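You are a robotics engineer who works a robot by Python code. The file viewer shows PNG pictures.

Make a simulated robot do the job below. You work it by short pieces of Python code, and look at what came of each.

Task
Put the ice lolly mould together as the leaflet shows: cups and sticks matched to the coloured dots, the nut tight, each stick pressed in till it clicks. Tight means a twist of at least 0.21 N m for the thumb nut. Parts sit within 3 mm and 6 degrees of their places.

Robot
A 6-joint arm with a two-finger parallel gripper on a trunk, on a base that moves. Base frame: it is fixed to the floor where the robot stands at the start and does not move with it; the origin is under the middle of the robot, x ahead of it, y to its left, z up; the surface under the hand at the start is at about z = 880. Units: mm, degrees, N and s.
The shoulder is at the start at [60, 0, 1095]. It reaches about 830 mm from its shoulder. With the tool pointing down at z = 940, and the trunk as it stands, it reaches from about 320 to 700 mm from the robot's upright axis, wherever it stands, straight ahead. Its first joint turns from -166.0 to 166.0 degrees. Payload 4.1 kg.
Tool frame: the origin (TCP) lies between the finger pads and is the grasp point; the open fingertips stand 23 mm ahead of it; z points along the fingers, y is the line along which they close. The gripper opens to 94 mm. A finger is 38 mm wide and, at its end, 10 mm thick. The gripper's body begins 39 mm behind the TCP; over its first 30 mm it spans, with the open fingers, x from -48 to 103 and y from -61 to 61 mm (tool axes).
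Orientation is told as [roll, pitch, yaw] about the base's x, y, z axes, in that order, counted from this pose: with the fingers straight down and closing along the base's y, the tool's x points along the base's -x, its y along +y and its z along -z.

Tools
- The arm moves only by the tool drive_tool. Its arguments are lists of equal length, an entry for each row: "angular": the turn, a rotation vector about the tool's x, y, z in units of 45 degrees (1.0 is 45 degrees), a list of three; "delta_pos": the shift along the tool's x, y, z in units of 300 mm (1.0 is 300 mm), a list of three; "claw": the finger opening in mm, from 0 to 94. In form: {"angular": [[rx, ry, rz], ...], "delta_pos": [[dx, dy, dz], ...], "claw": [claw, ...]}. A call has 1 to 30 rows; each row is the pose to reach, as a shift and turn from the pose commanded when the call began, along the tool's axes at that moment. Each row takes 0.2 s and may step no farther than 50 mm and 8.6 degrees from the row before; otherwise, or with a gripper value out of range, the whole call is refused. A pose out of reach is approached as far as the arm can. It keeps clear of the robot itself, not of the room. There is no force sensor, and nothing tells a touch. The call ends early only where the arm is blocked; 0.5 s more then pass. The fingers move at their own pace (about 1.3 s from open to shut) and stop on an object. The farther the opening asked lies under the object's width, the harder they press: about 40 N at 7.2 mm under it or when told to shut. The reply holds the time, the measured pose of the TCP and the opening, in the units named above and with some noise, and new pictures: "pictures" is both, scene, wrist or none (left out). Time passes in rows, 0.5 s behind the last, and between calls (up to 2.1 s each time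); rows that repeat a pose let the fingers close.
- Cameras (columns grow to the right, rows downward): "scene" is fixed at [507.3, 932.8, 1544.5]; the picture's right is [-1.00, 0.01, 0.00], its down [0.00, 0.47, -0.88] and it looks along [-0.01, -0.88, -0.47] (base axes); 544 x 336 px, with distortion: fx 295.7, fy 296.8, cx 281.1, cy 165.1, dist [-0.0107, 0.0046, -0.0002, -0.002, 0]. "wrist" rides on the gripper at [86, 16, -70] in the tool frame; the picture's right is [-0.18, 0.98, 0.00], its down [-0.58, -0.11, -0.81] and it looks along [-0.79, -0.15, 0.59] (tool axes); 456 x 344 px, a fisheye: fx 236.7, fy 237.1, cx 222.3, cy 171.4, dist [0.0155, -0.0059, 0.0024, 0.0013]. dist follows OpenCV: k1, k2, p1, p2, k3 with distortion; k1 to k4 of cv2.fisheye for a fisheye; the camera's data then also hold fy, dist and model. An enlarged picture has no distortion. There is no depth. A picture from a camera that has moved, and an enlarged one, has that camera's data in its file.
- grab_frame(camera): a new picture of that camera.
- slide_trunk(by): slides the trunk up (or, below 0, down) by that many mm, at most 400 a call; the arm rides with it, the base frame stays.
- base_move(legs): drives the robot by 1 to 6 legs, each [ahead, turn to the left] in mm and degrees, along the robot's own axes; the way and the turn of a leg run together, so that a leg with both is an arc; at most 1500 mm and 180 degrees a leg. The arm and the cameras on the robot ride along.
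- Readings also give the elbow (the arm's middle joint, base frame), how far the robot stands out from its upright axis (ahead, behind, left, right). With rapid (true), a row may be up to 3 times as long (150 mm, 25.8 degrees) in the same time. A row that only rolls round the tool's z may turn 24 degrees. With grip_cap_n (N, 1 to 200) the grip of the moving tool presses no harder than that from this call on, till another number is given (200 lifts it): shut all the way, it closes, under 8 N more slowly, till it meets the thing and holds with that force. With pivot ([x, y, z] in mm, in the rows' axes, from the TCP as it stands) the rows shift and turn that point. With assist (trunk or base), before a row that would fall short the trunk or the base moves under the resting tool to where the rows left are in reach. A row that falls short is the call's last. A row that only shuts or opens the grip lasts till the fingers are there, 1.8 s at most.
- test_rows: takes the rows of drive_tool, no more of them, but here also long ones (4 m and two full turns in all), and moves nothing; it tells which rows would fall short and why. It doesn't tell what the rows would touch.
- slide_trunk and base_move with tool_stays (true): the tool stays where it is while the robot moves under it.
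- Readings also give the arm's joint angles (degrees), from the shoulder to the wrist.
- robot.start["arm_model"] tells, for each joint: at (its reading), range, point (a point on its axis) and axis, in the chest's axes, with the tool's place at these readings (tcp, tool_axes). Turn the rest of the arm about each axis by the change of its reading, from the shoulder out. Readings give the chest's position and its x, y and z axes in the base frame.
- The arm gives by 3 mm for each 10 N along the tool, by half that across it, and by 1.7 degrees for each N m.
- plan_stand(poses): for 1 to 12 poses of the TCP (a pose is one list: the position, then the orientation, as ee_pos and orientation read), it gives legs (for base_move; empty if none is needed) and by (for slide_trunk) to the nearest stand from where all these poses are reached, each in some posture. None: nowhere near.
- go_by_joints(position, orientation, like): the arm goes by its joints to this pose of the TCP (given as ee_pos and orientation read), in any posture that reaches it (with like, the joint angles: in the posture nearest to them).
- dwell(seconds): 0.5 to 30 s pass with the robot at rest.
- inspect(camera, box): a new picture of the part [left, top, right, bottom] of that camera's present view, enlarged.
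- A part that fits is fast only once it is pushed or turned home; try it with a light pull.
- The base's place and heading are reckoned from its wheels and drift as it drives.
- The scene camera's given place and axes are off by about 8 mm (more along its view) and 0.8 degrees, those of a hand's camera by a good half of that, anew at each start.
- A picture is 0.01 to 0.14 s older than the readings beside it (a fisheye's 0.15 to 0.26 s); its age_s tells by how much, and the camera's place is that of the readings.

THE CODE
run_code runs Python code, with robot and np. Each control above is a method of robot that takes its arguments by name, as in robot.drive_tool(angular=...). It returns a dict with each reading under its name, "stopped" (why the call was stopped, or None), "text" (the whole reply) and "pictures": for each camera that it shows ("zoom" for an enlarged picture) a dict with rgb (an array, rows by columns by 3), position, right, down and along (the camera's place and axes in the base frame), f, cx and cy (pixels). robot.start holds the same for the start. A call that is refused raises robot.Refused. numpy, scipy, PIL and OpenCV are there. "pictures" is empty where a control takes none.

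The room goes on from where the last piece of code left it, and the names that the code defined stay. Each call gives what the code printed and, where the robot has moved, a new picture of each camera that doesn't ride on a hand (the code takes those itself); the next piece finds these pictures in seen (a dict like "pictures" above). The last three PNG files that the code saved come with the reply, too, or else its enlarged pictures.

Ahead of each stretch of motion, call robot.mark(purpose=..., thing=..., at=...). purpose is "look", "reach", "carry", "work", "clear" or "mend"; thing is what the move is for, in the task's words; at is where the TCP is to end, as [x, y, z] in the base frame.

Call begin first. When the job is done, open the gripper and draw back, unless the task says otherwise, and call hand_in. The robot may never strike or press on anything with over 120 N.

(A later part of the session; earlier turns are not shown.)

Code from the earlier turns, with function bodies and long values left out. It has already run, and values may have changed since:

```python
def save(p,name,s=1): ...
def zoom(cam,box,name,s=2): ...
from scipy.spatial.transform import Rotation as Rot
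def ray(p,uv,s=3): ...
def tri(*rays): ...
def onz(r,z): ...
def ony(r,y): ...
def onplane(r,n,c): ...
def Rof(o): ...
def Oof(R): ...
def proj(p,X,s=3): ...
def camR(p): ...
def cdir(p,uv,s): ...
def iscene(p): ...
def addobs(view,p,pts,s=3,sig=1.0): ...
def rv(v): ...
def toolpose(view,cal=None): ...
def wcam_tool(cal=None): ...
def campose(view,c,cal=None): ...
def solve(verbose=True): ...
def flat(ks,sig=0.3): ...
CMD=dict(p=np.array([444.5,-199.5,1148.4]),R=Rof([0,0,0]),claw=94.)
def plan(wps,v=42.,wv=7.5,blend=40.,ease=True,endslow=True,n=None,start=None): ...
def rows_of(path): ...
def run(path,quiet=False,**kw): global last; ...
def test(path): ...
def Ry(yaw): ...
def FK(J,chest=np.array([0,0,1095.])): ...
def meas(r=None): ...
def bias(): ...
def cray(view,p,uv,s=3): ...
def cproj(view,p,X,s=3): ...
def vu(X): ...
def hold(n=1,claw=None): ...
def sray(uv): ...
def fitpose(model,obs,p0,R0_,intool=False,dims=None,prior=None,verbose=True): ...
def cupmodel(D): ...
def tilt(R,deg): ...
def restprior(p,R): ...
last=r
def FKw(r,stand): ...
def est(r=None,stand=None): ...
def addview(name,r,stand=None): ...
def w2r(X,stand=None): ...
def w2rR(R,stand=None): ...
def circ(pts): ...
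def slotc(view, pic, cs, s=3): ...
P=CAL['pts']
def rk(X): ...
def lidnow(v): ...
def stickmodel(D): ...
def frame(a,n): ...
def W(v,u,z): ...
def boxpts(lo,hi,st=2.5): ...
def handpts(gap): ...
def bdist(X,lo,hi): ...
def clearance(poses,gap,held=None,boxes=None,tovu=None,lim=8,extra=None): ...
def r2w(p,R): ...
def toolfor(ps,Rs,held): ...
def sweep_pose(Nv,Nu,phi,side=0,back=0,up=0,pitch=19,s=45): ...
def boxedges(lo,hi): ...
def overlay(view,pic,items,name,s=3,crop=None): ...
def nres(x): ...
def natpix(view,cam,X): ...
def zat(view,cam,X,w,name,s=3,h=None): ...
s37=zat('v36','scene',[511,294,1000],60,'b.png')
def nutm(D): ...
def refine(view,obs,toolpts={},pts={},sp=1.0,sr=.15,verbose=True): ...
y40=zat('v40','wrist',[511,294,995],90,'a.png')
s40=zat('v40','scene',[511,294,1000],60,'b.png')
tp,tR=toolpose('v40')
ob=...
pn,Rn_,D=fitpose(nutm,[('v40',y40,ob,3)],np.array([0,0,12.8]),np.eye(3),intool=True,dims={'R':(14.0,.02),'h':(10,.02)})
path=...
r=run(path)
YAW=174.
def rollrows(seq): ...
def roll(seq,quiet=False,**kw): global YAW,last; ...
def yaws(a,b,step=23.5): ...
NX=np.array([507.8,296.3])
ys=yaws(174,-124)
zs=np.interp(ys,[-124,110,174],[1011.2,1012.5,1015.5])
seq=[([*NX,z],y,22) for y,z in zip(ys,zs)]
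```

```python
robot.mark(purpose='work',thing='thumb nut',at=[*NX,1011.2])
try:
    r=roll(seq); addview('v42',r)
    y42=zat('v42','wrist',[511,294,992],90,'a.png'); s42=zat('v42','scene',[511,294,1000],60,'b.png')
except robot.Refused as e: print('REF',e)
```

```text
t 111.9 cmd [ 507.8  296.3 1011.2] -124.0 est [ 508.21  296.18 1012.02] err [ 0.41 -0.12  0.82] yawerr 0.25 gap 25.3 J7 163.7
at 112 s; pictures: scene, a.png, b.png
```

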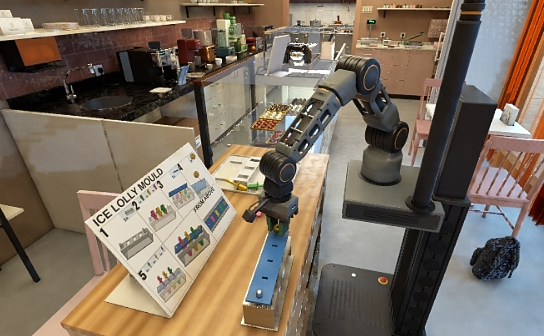

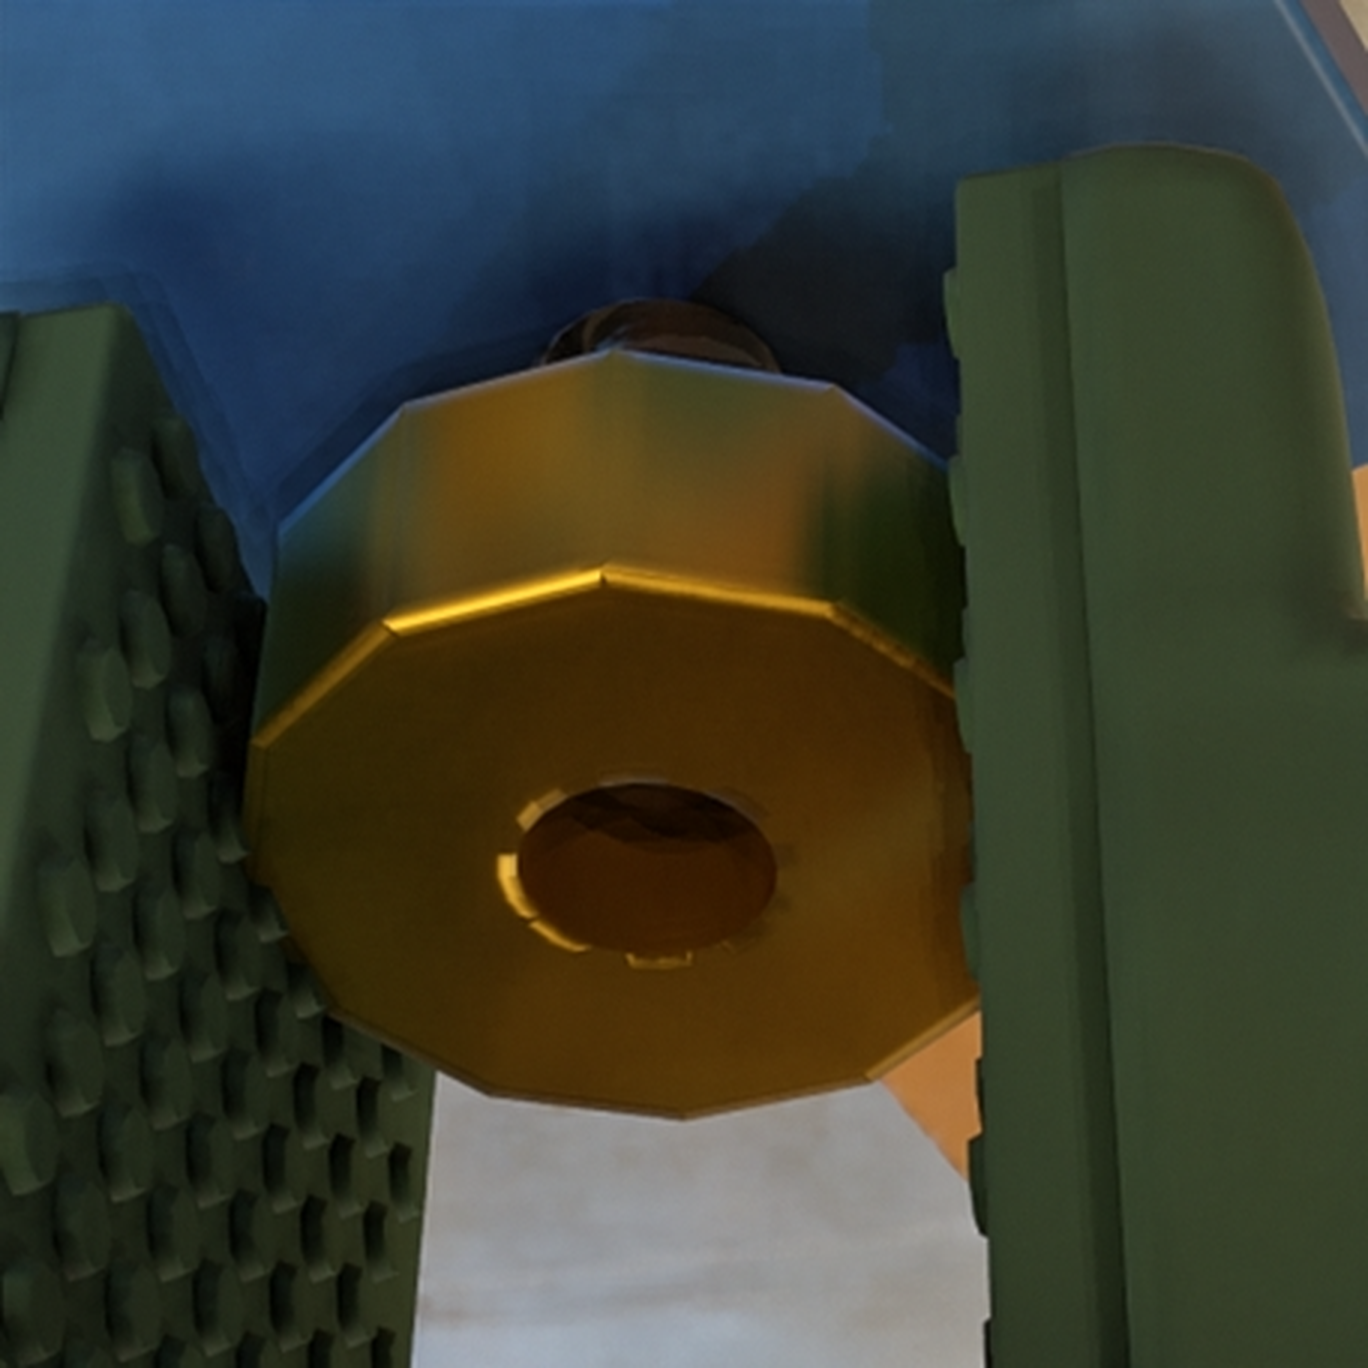

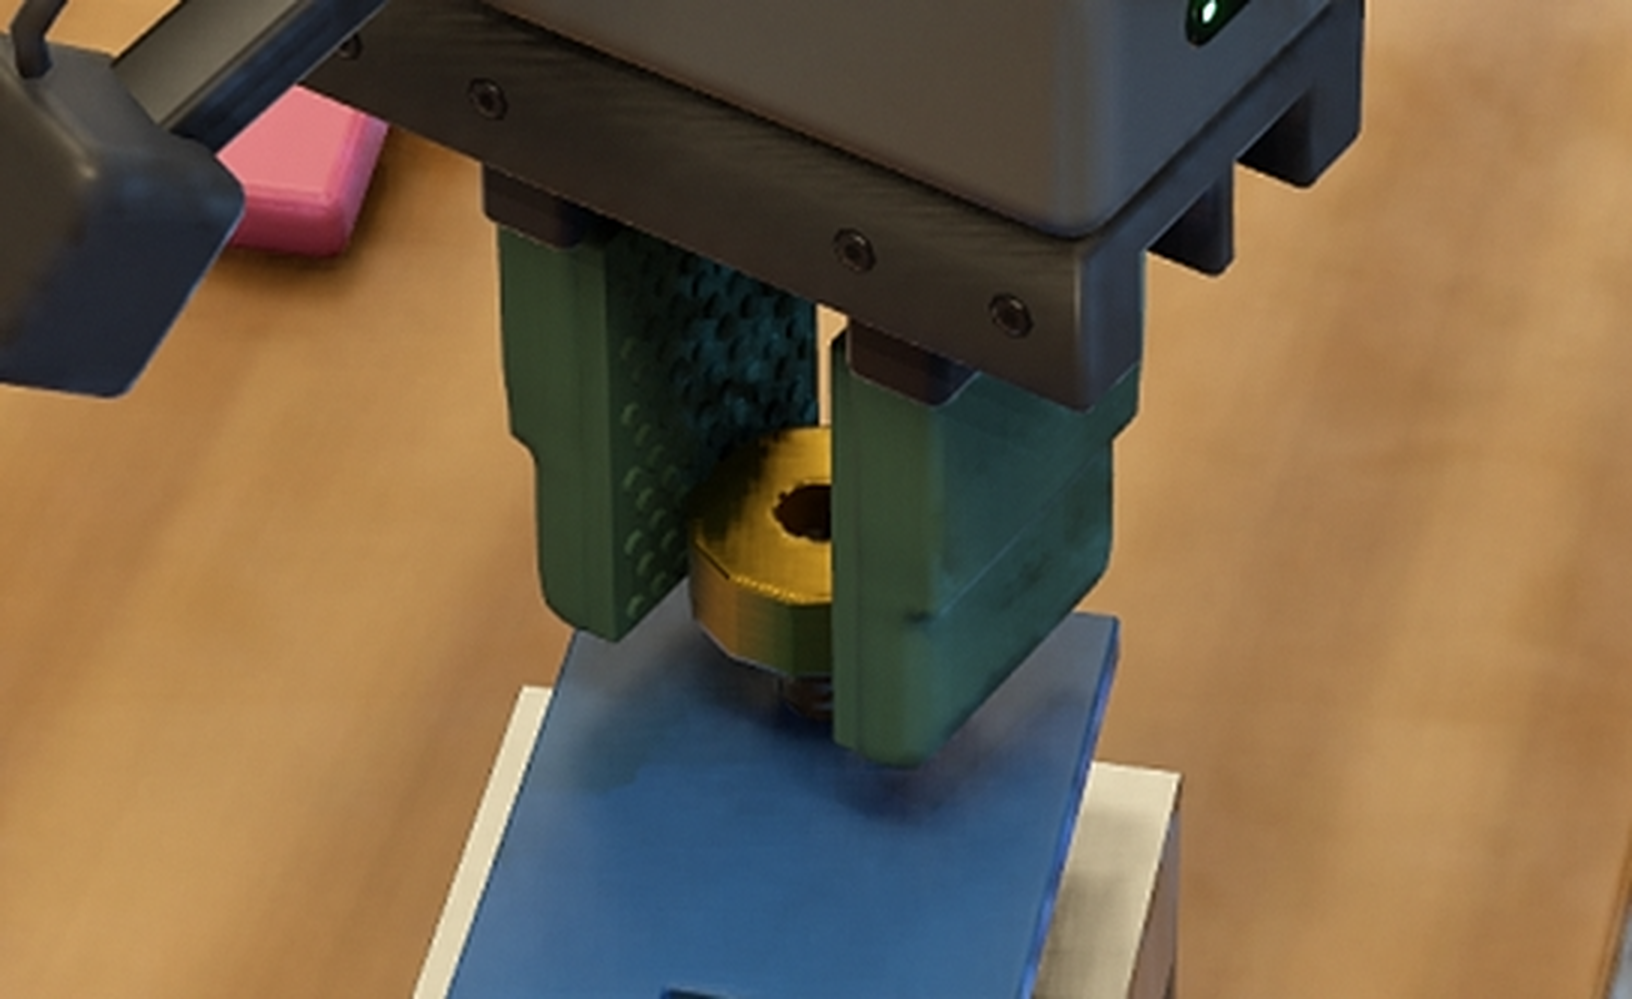

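```python
robot.mark(purpose='work',thing='thumb nut',at=[*NX,1007])
r=roll([([*NX,z],YAW,22) for z in (1009.7,1008.2,1007)]); addview('v43',r)
s43=zat('v43','scene',[511,294,1000],60,'b.png')
```

```text
t 112.6 cmd [ 507.8  296.3 1007. ] -124.0 est [ 508.12  295.72 1008.61] err [ 0.32 -0.58  1.61] yawerr -0.15 gap 25.3 J7 164.3
at 113 s; pictures: scene, b.png
```

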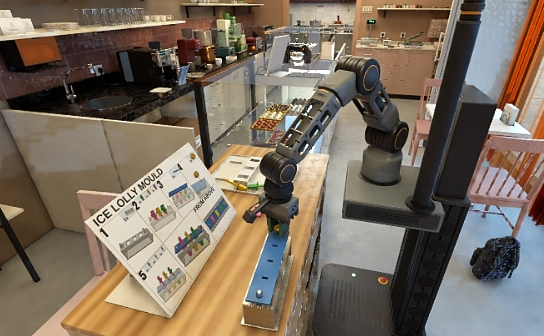

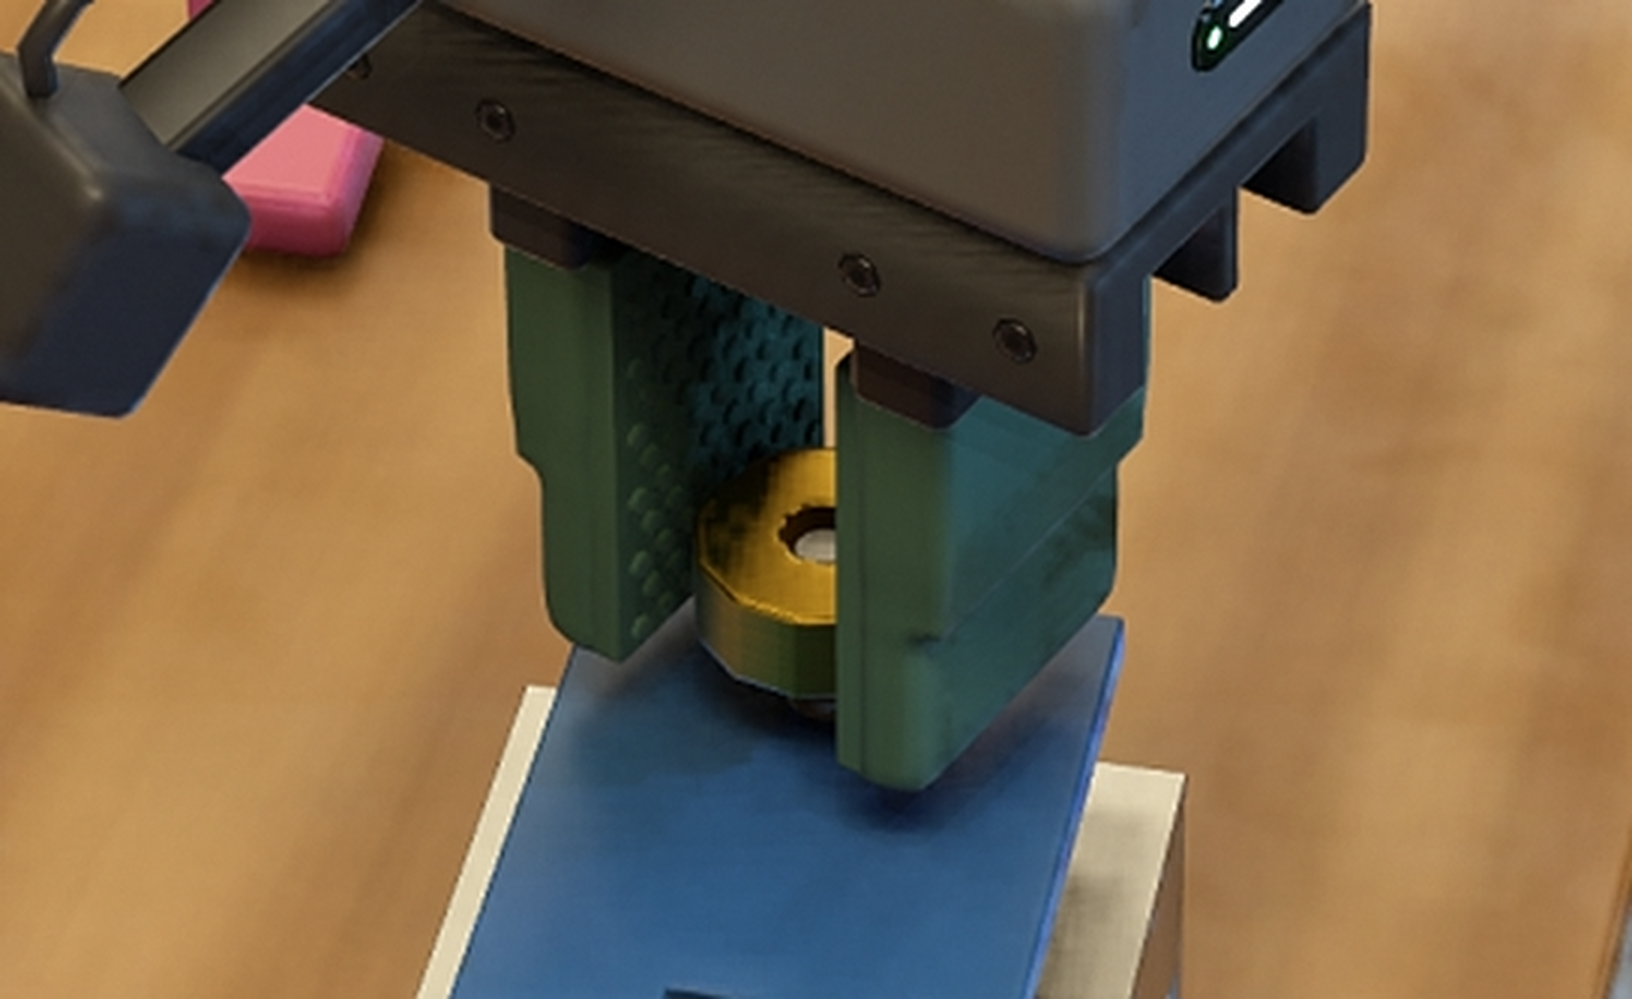

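```python
NX=np.array([508.1,296.1])
robot.mark(purpose='work',thing='thumb nut',at=[*NX,1004.5])
ys=yaws(-124,206); zs=np.interp(ys,[-124,206],[1007,1004.5])
r=roll([(CMD['p'],YAW,37)]+[([*NX,z],y,37) for y,z in zip(ys,zs)]); addview('v44',r)
y44=zat('v44','wrist',[511,294,987],100,'a.png'); s44=zat('v44','scene',[511,294,1000],60,'b.png')
```

```text
t 116.6 cmd [ 508.1  296.1 1004.5] 206.00000000000006 est [ 509.03  297.22 1006.17] err [0.93 1.12 1.67] yawerr 0.05 gap 37.3 J7 -165.8
at 117 s; pictures: scene, a.png, b.png
```

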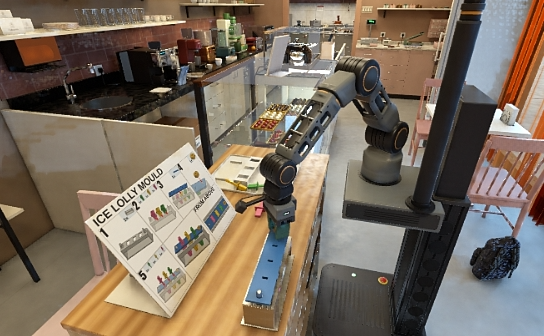

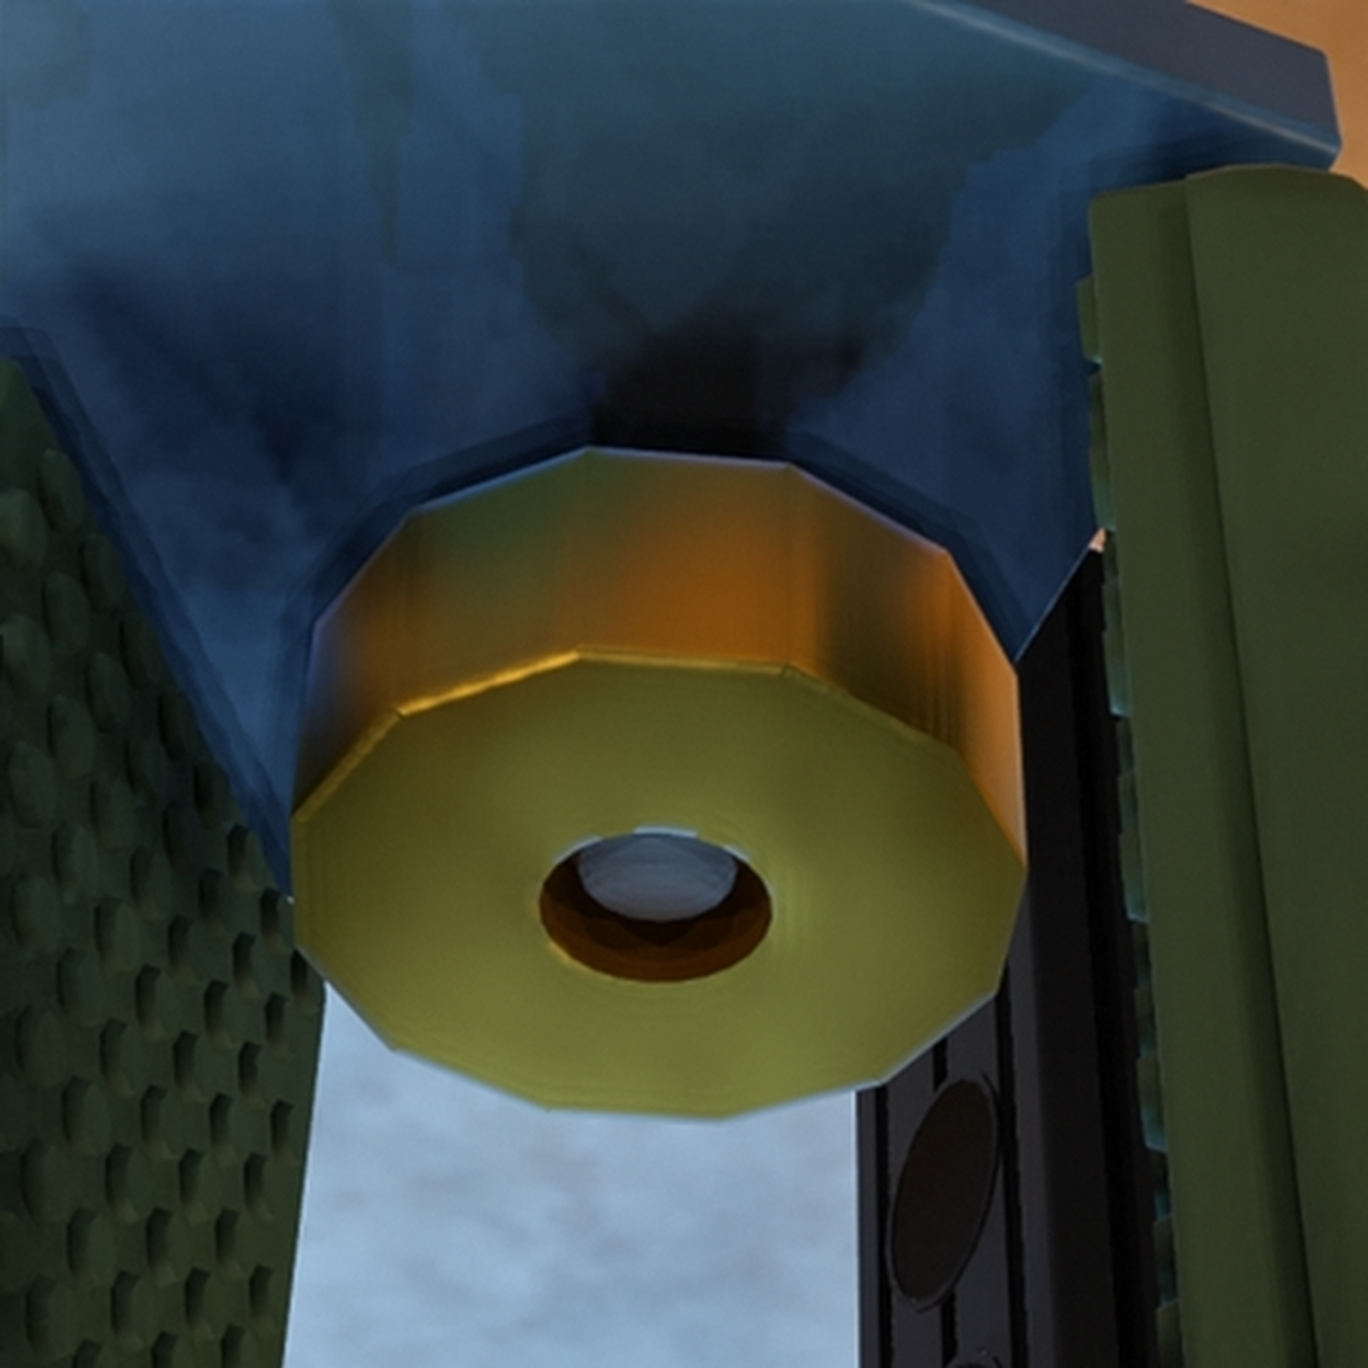

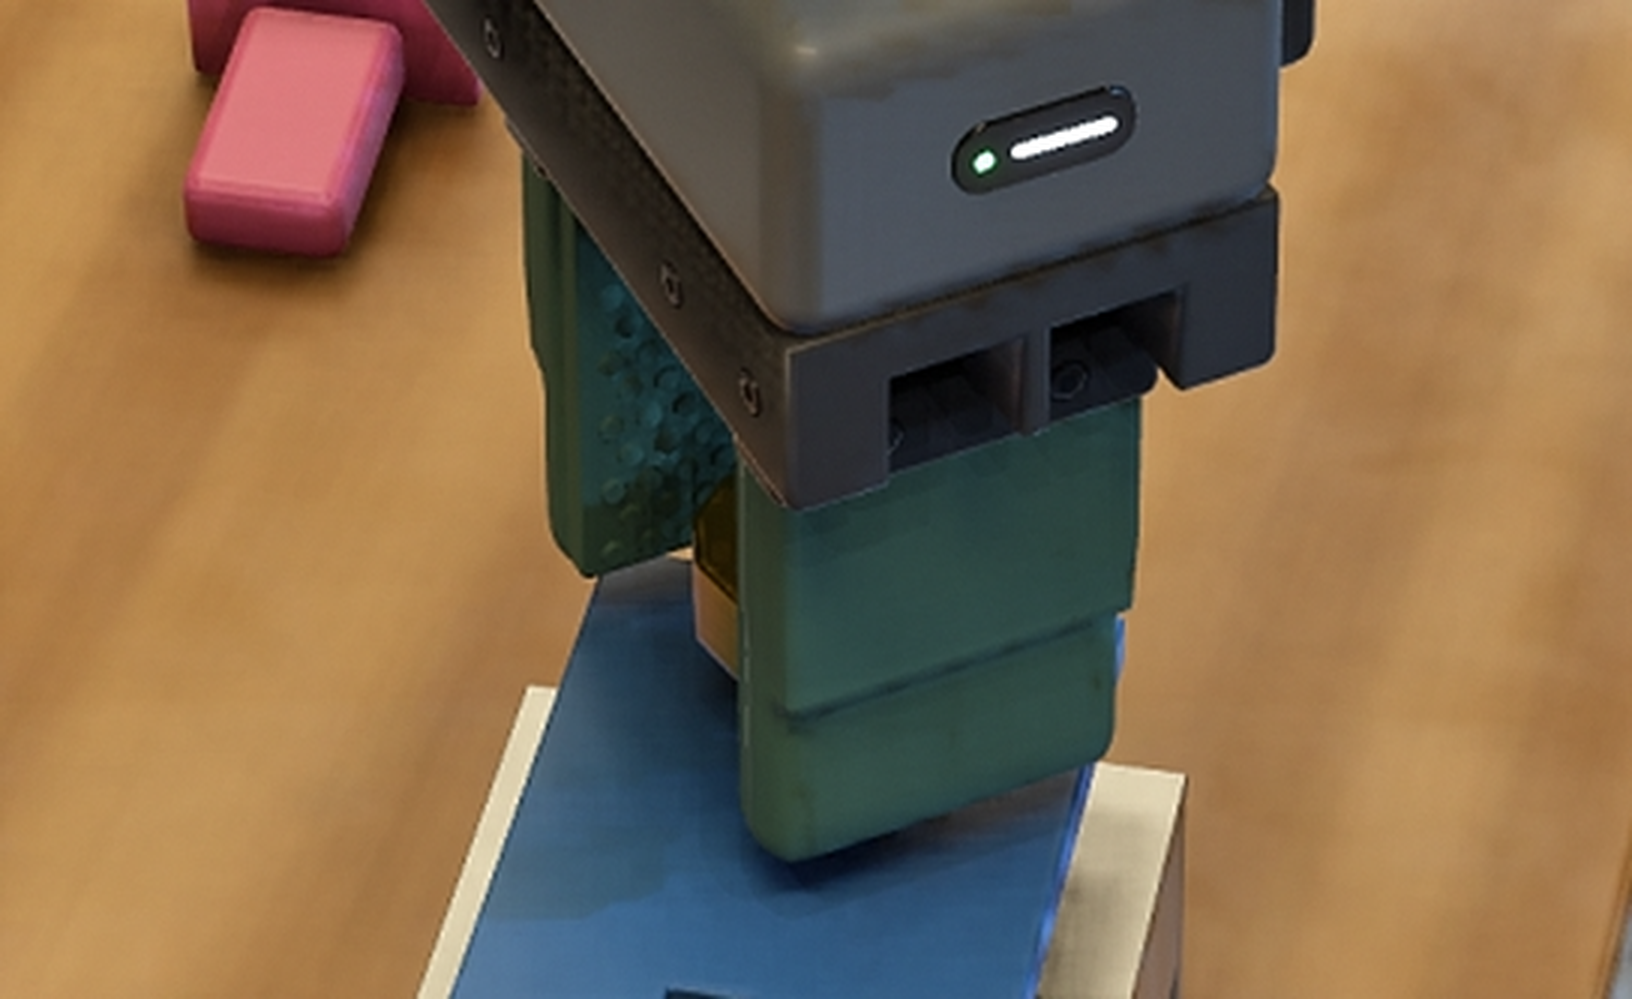

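```python
def nutfit(view,pic,ob,studuv,a0=0):
    pn,Rn_,D=fitpose(nutm,[(view,pic,ob,3)],np.array([0,0,10.]),rv([0,0,np.radians(a0)]),intool=True,dims={'R':(14.0,.02),'h':(10,.02)})
    tp,tR=toolpose(view); o,d=cray(view,pic,studuv); o=tR.T@(o-tp); d=tR.T@d
    X,e=tri((o,d),(pn,np.array([0,0,1.])))
    print('rot',np.degrees(Rot.from_matrix(Rn_).as_rotvec()),'stud top above nut top',round(pn[2]-X[2],2),e,'nut world',tp+tR@pn)
    return pn
ob={'c':(656,907),'t0':(580,652),'t-1':(398,713),'t1':(785,668),'t-2':(293,824),'t2':(955,748),'t3':(1026,868),'t4':(997,993),'t5':(878,1084),'t6':(722,1119),'t-5':(548,1108),'t-4':(391,1047),'b0':(590,448),'b-1':(410,514),'b1':(789,464),'b-2':(313,626),'b2':(948,550),'b3':(1018,675)}
pn=nutfit('v44',y44,ob,(657,868))
```

```text
fit p [-0.88  0.18  9.61] +- [0.7  0.2  0.66] [0.86 0.9  0.64] res [0.1, 0.1, 0.2, 0.2, 0.1, 0.1, 0.1, 0.1, 0.3, 0.1, 0.1, 0.1, 0.1, 0.2, 0.0, 0.1, 0.1, 0.1] {'R': 14.0, 'h': 10.0}
rot [0.28 0.7  1.61] stud top above nut top -2.04 [0.0, 0.0] nut world [510.61 295.59 996.56]
at 117 s; pictures: none, as the robot has not moved
```

```python
NX=np.array([507.6,295.7])
robot.mark(purpose='work',thing='thumb nut',at=[*NX,1002.8])
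ys=yaws(206,-86); zs=np.interp(ys,[-86,160,206],[1002.4,1003.4,1004.5])
ys=yaws(206,-86)
seq=[([*NX,1004.5],YAW,37),([*NX,1004.5],YAW,22)]
ys=yaws(206,26+60); 
ys=yaws(206,86-0); 
ys=yaws(206,56); zs=np.interp(ys,[56,160,206],[1002.8,1003.4,1004.5])
seq=[([*NX,1004.5],YAW,22)]*2+[([*NX,z],y,22) for y,z in zip(ys,zs)]
r=roll(seq); addview('v45',r)
y45=zat('v45','wrist',[511,294,987],100,'a.png'); s45=zat('v45','scene',[511,294,1000],60,'b.png')
```

```text
t 119.7 cmd [ 507.6  295.7 1002.8] 56.0 est [ 508.74  295.91 1006.06] err [1.14 0.21 3.26] yawerr -0.47 gap 26.8 J7 -15.5
at 120 s; pictures: scene, a.png, b.png
```

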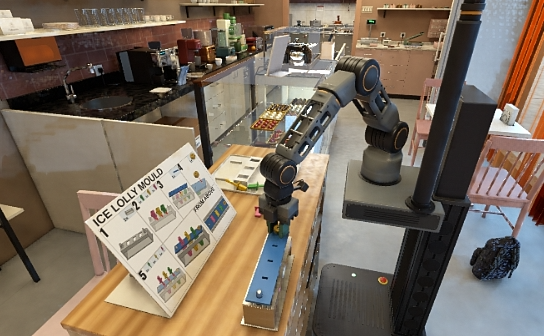

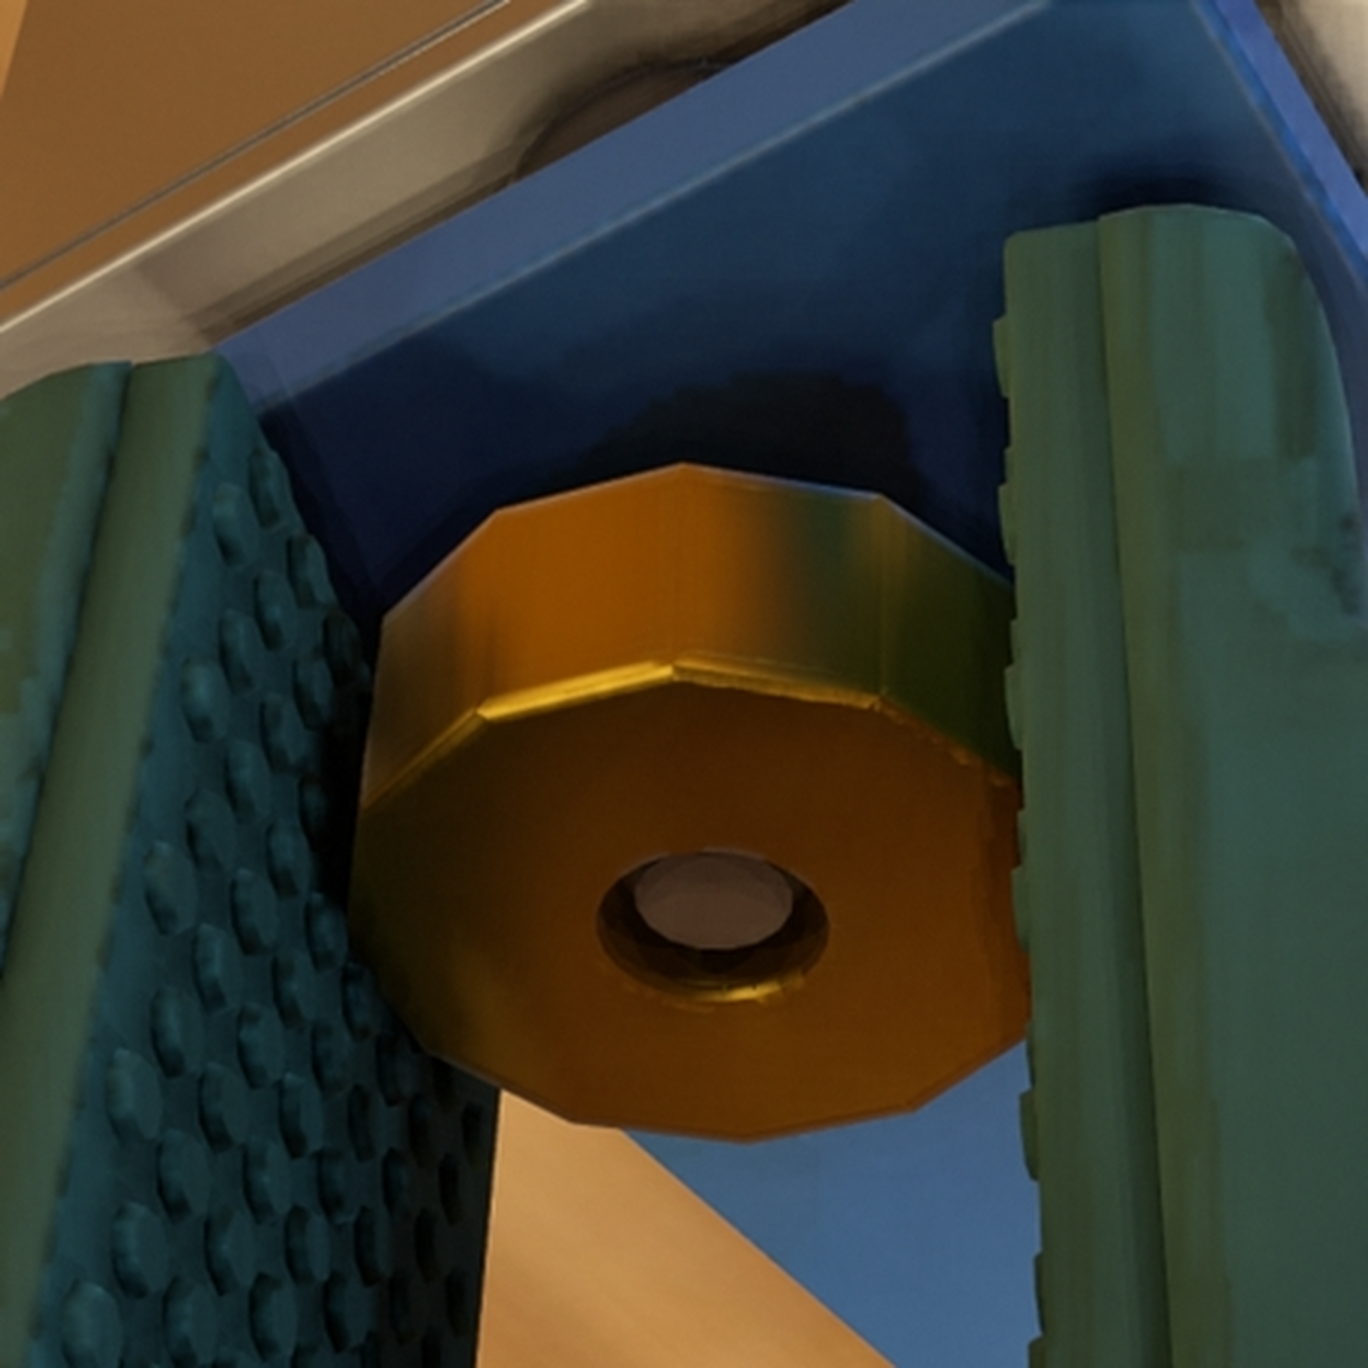

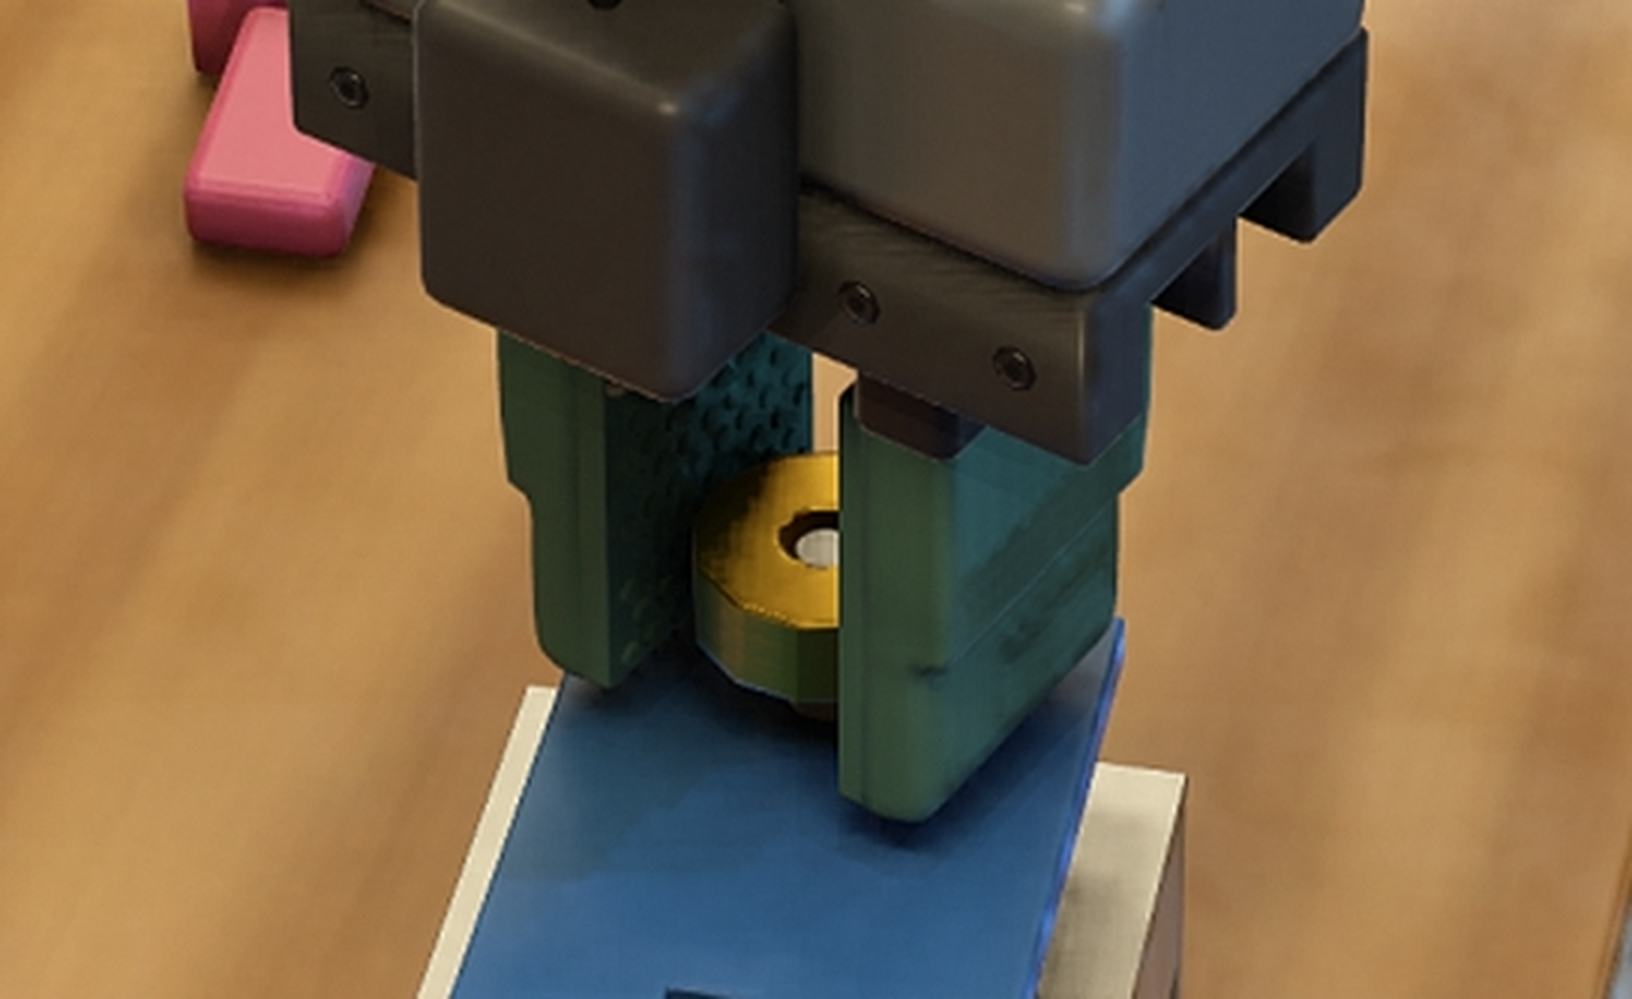

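```python
ob={'c':(713,924),'t0':(672,667),'t-1':(481,714),'t1':(881,702),'t6':(748,1142),'t5':(912,1110),'t-5':(577,1122),'b0':(685,463),'b-1':(496,512),'b1':(878,494),'b-2':(384,619)}
pn=nutfit('v45',y45,ob,(714,899),7)
print(onz(cray('v45',s45,(824,548)),993.7))
# lid height under the stud, by the scene camera
for nm,pic,uv in [('stud',s37,(820,553)),('hole',s37,(827,690)),('nut43',s43,(822,536)),('nut45',s45,(822,540))]:
    o,d=cray('v36',pic,uv); t=(294.3-o[1])/d[1]; print(nm,o+t*d)
```

```text
fit p [-0.62 -0.27  9.29] +- [1.06 0.32 1.02] [1.25 1.11 0.71] res [0.1, 0.0, 0.1, 0.2, 0.0, 0.1, 0.1, 0.1, 0.1, 0.1, 0.0] {'R': 14.0, 'h': 10.0}
rot [0.13 0.58 7.07] stud top above nut top -1.42 [0.0, 0.0] nut world [511.62 295.23 996.77]
[510.52 293.04 993.7 ]
stud [510.93 294.3  994.12]
hole [510.3  294.3  975.64]
nut43 [510.71 294.3  996.38]
nut45 [510.71 294.3  995.85]
at 120 s; pictures: none, as the robot has not moved
```

```python
def stroke(y0,y1,z0,z1,claw=22,close=True,**kw):
    ys=yaws(y0,y1); zs=np.interp(ys,[y1,y0],[z1,z0])
    return roll(([(CMD['p'],YAW,claw)] if close else [])+[([*NX,z],y,claw) for y,z in zip(ys,zs)],**kw)
def windback(y1,z1):
    ys=yaws(YAW,y1); zs=np.interp(ys,[YAW,y1],[CMD['p'][2],z1])
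    return roll([(CMD['p'],YAW,37)]+[([*NX,z],y,37) for y,z in zip(ys,zs)])
robot.mark(purpose='work',thing='thumb nut',at=[*NX,1002])
r=stroke(56,-124,1002.8,1002.6,close=False)
for k in range(2):
    r=windback(206,1003.5)
    r=stroke(206,-124,1003.5,1002.2)
    if r['stopped']: break
addview('v46',r)
y46=zat('v46','wrist',[511,294,987],100,'a.png'); s46=zat('v46','scene',[511,294,1000],60,'b.png')
```

```text
t 121.8 cmd [ 507.6  295.7 1002.6] -124.0 est [ 509.3   296.45 1004.34] err [1.7  0.75 1.74] yawerr -0.03 gap 26.8 J7 163.8 
t 126.0 cmd [ 507.6  295.7 1003.5] 206.00000000000006 est [ 507.56  296.22 1005.13] err [-0.04  0.52  1.63] yawerr 0.37 gap 36.5 J7 -166.5 
t 130.4 cmd [ 507.6  295.7 1002.2] -124.00000000000006 est [ 507.97  295.47 1003.14] err [ 0.37 -0.23  0.94] yawerr -0.09 gap 26.9 J7 164.2 
t 134.4 cmd [ 507.6  295.7 1003.5] 206.0 est [ 508.64  294.16 1005.42] err [ 1.04 -1.54  1.92] yawerr 0.31 gap 37.2 J7 -166.9 
t 138.9 cmd [ 507.6  295.7 1002.2] -124.00000000000006 est [ 508.63  295.93 1004.77] err [1.03 0.23 2.57] yawerr -0.17 gap 25.0 J7 164.2
at 139 s; pictures: scene, a.png, b.png
```

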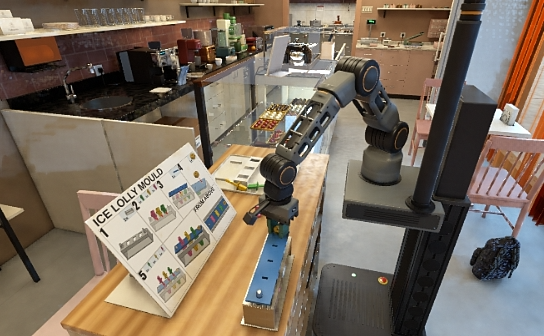

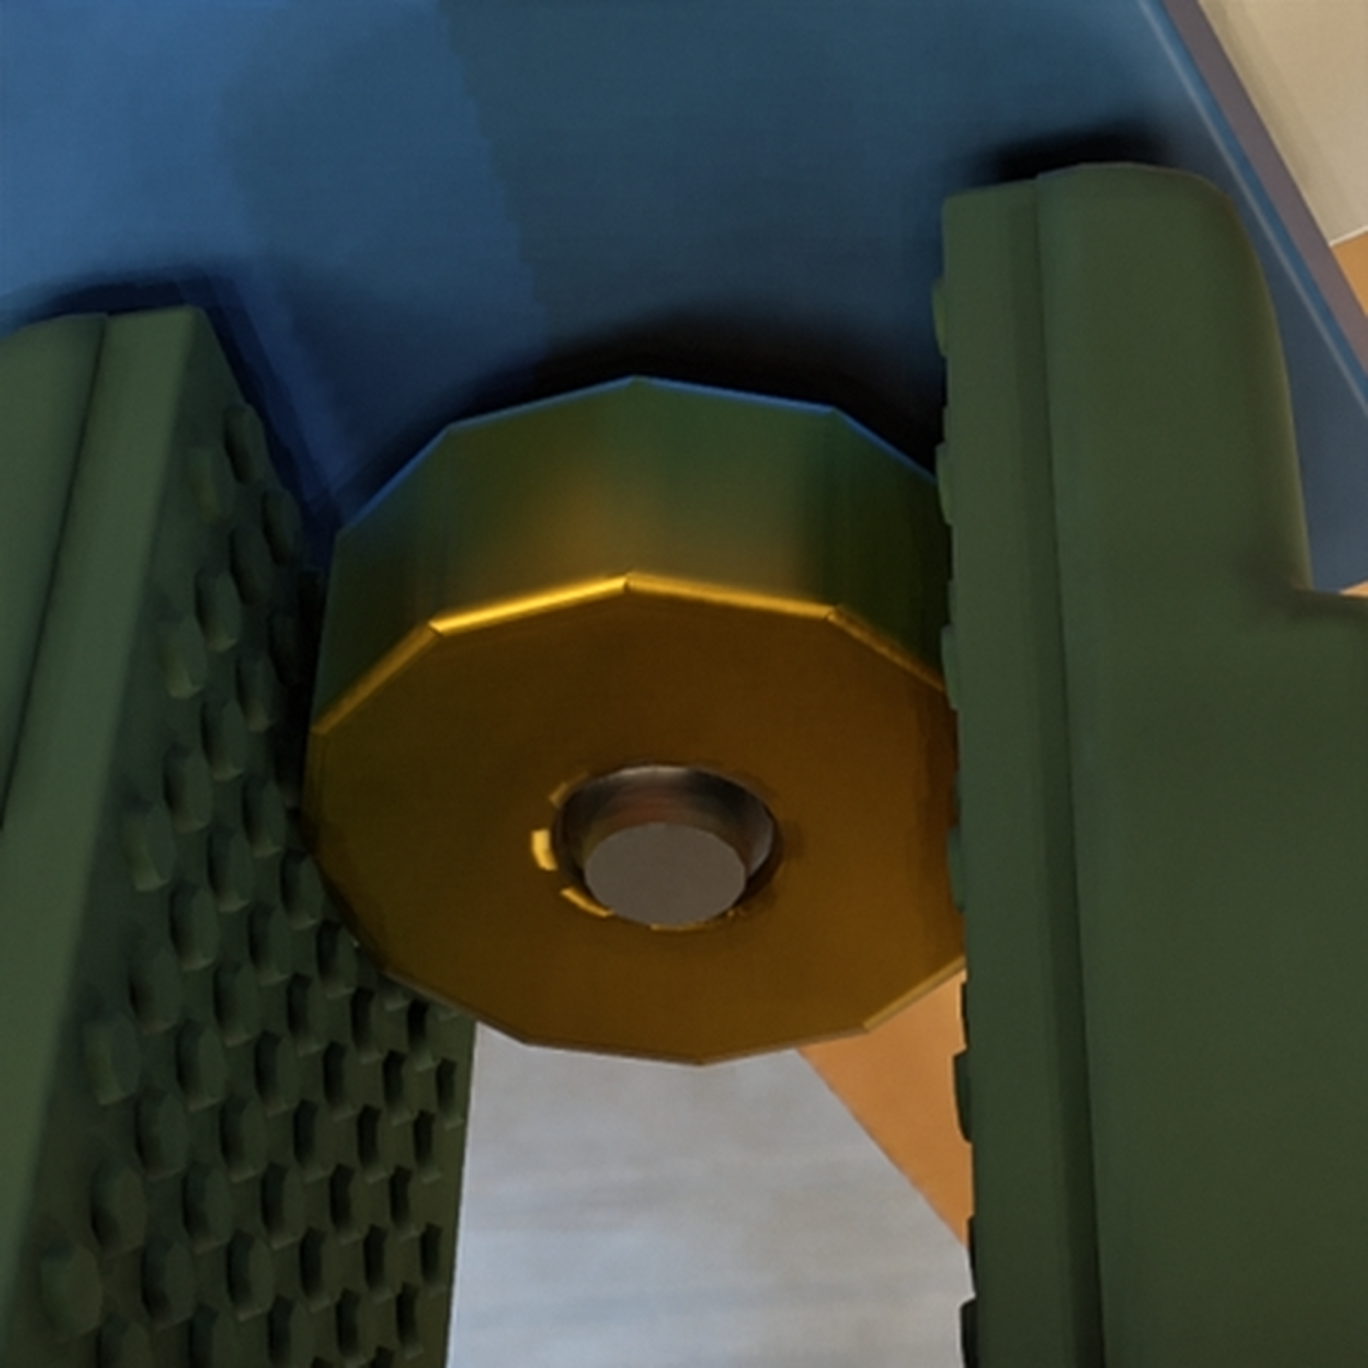

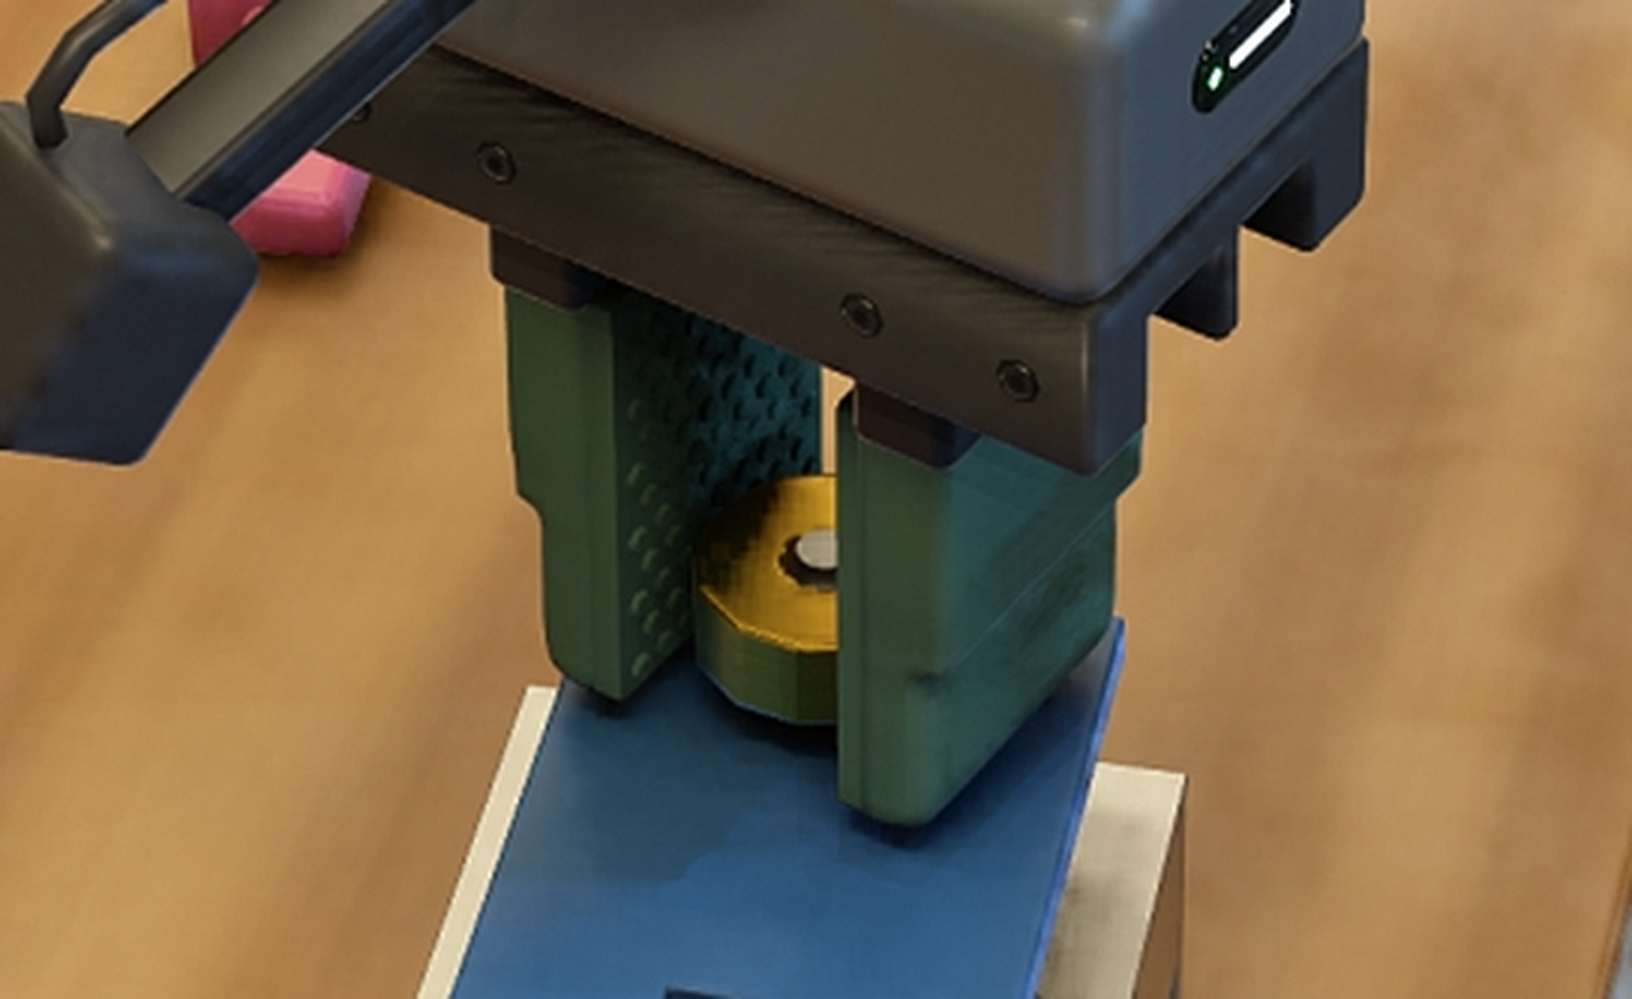

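```python
ob={'c':(665,846),'t0':(626,577),'t-1':(434,626),'t1':(835,611),'t-2':(314,731),'t6':(700,1065),'t5':(866,1030),'t-5':(528,1043),'b0':(637,375),'b-1':(447,429),'b1':(834,407),'b-2':(337,532)}
pn=nutfit('v46',y46,ob,(666,873),7)
for nm,pic,uv in [('stud',s46,(822,549)),('nut46',s46,(822,564))]:
    o,d=cray('v36',pic,uv); t=(294.3-o[1])/d[1]; print(nm,o+t*d)
```

```text
fit p [ 0.32 -0.27 10.5 ] +- [0.97 0.31 0.95] [1.21 1.07 0.71] res [0.1, 0.0, 0.1, 0.1, 0.1, 0.1, 0.1, 0.1, 0.1, 0.2, 0.1, 0.1] {'R': 14.0, 'h': 10.0}
rot [0.3  0.42 7.27] stud top above nut top 1.39 [0.0, 0.0] nut world [510.86 295.25 994.26]
stud [510.72 294.3  994.65]
nut46 [510.73 294.3  992.65]
at 139 s; pictures: none, as the robot has not moved
```

```python
robot.mark(purpose='work',thing='thumb nut',at=[*NX,1001])
r=windback(206,1002.3)
r=stroke(206,-124,1002.3,1001.1,grip_cap_n=6)
addview('v47',r)
y47=zat('v47','wrist',[511,294,985],100,'a.png'); s47=zat('v47','scene',[511,294,1000],60,'b.png')
```

```text
t 142.9 cmd [ 507.6  295.7 1002.3] 206.0 est [ 508.85  296.4  1004.68] err [1.25 0.7  2.38] yawerr 0.13 gap 37.2 J7 -166.1 
t 147.5 cmd [ 507.6  295.7 1001.1] -124.00000000000006 est [ 509.1   296.32 1002.41] err [1.5  0.62 1.31] yawerr -0.21 gap 25.7 J7 163.9
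at 148 s; pictures: scene, a.png, b.png
```

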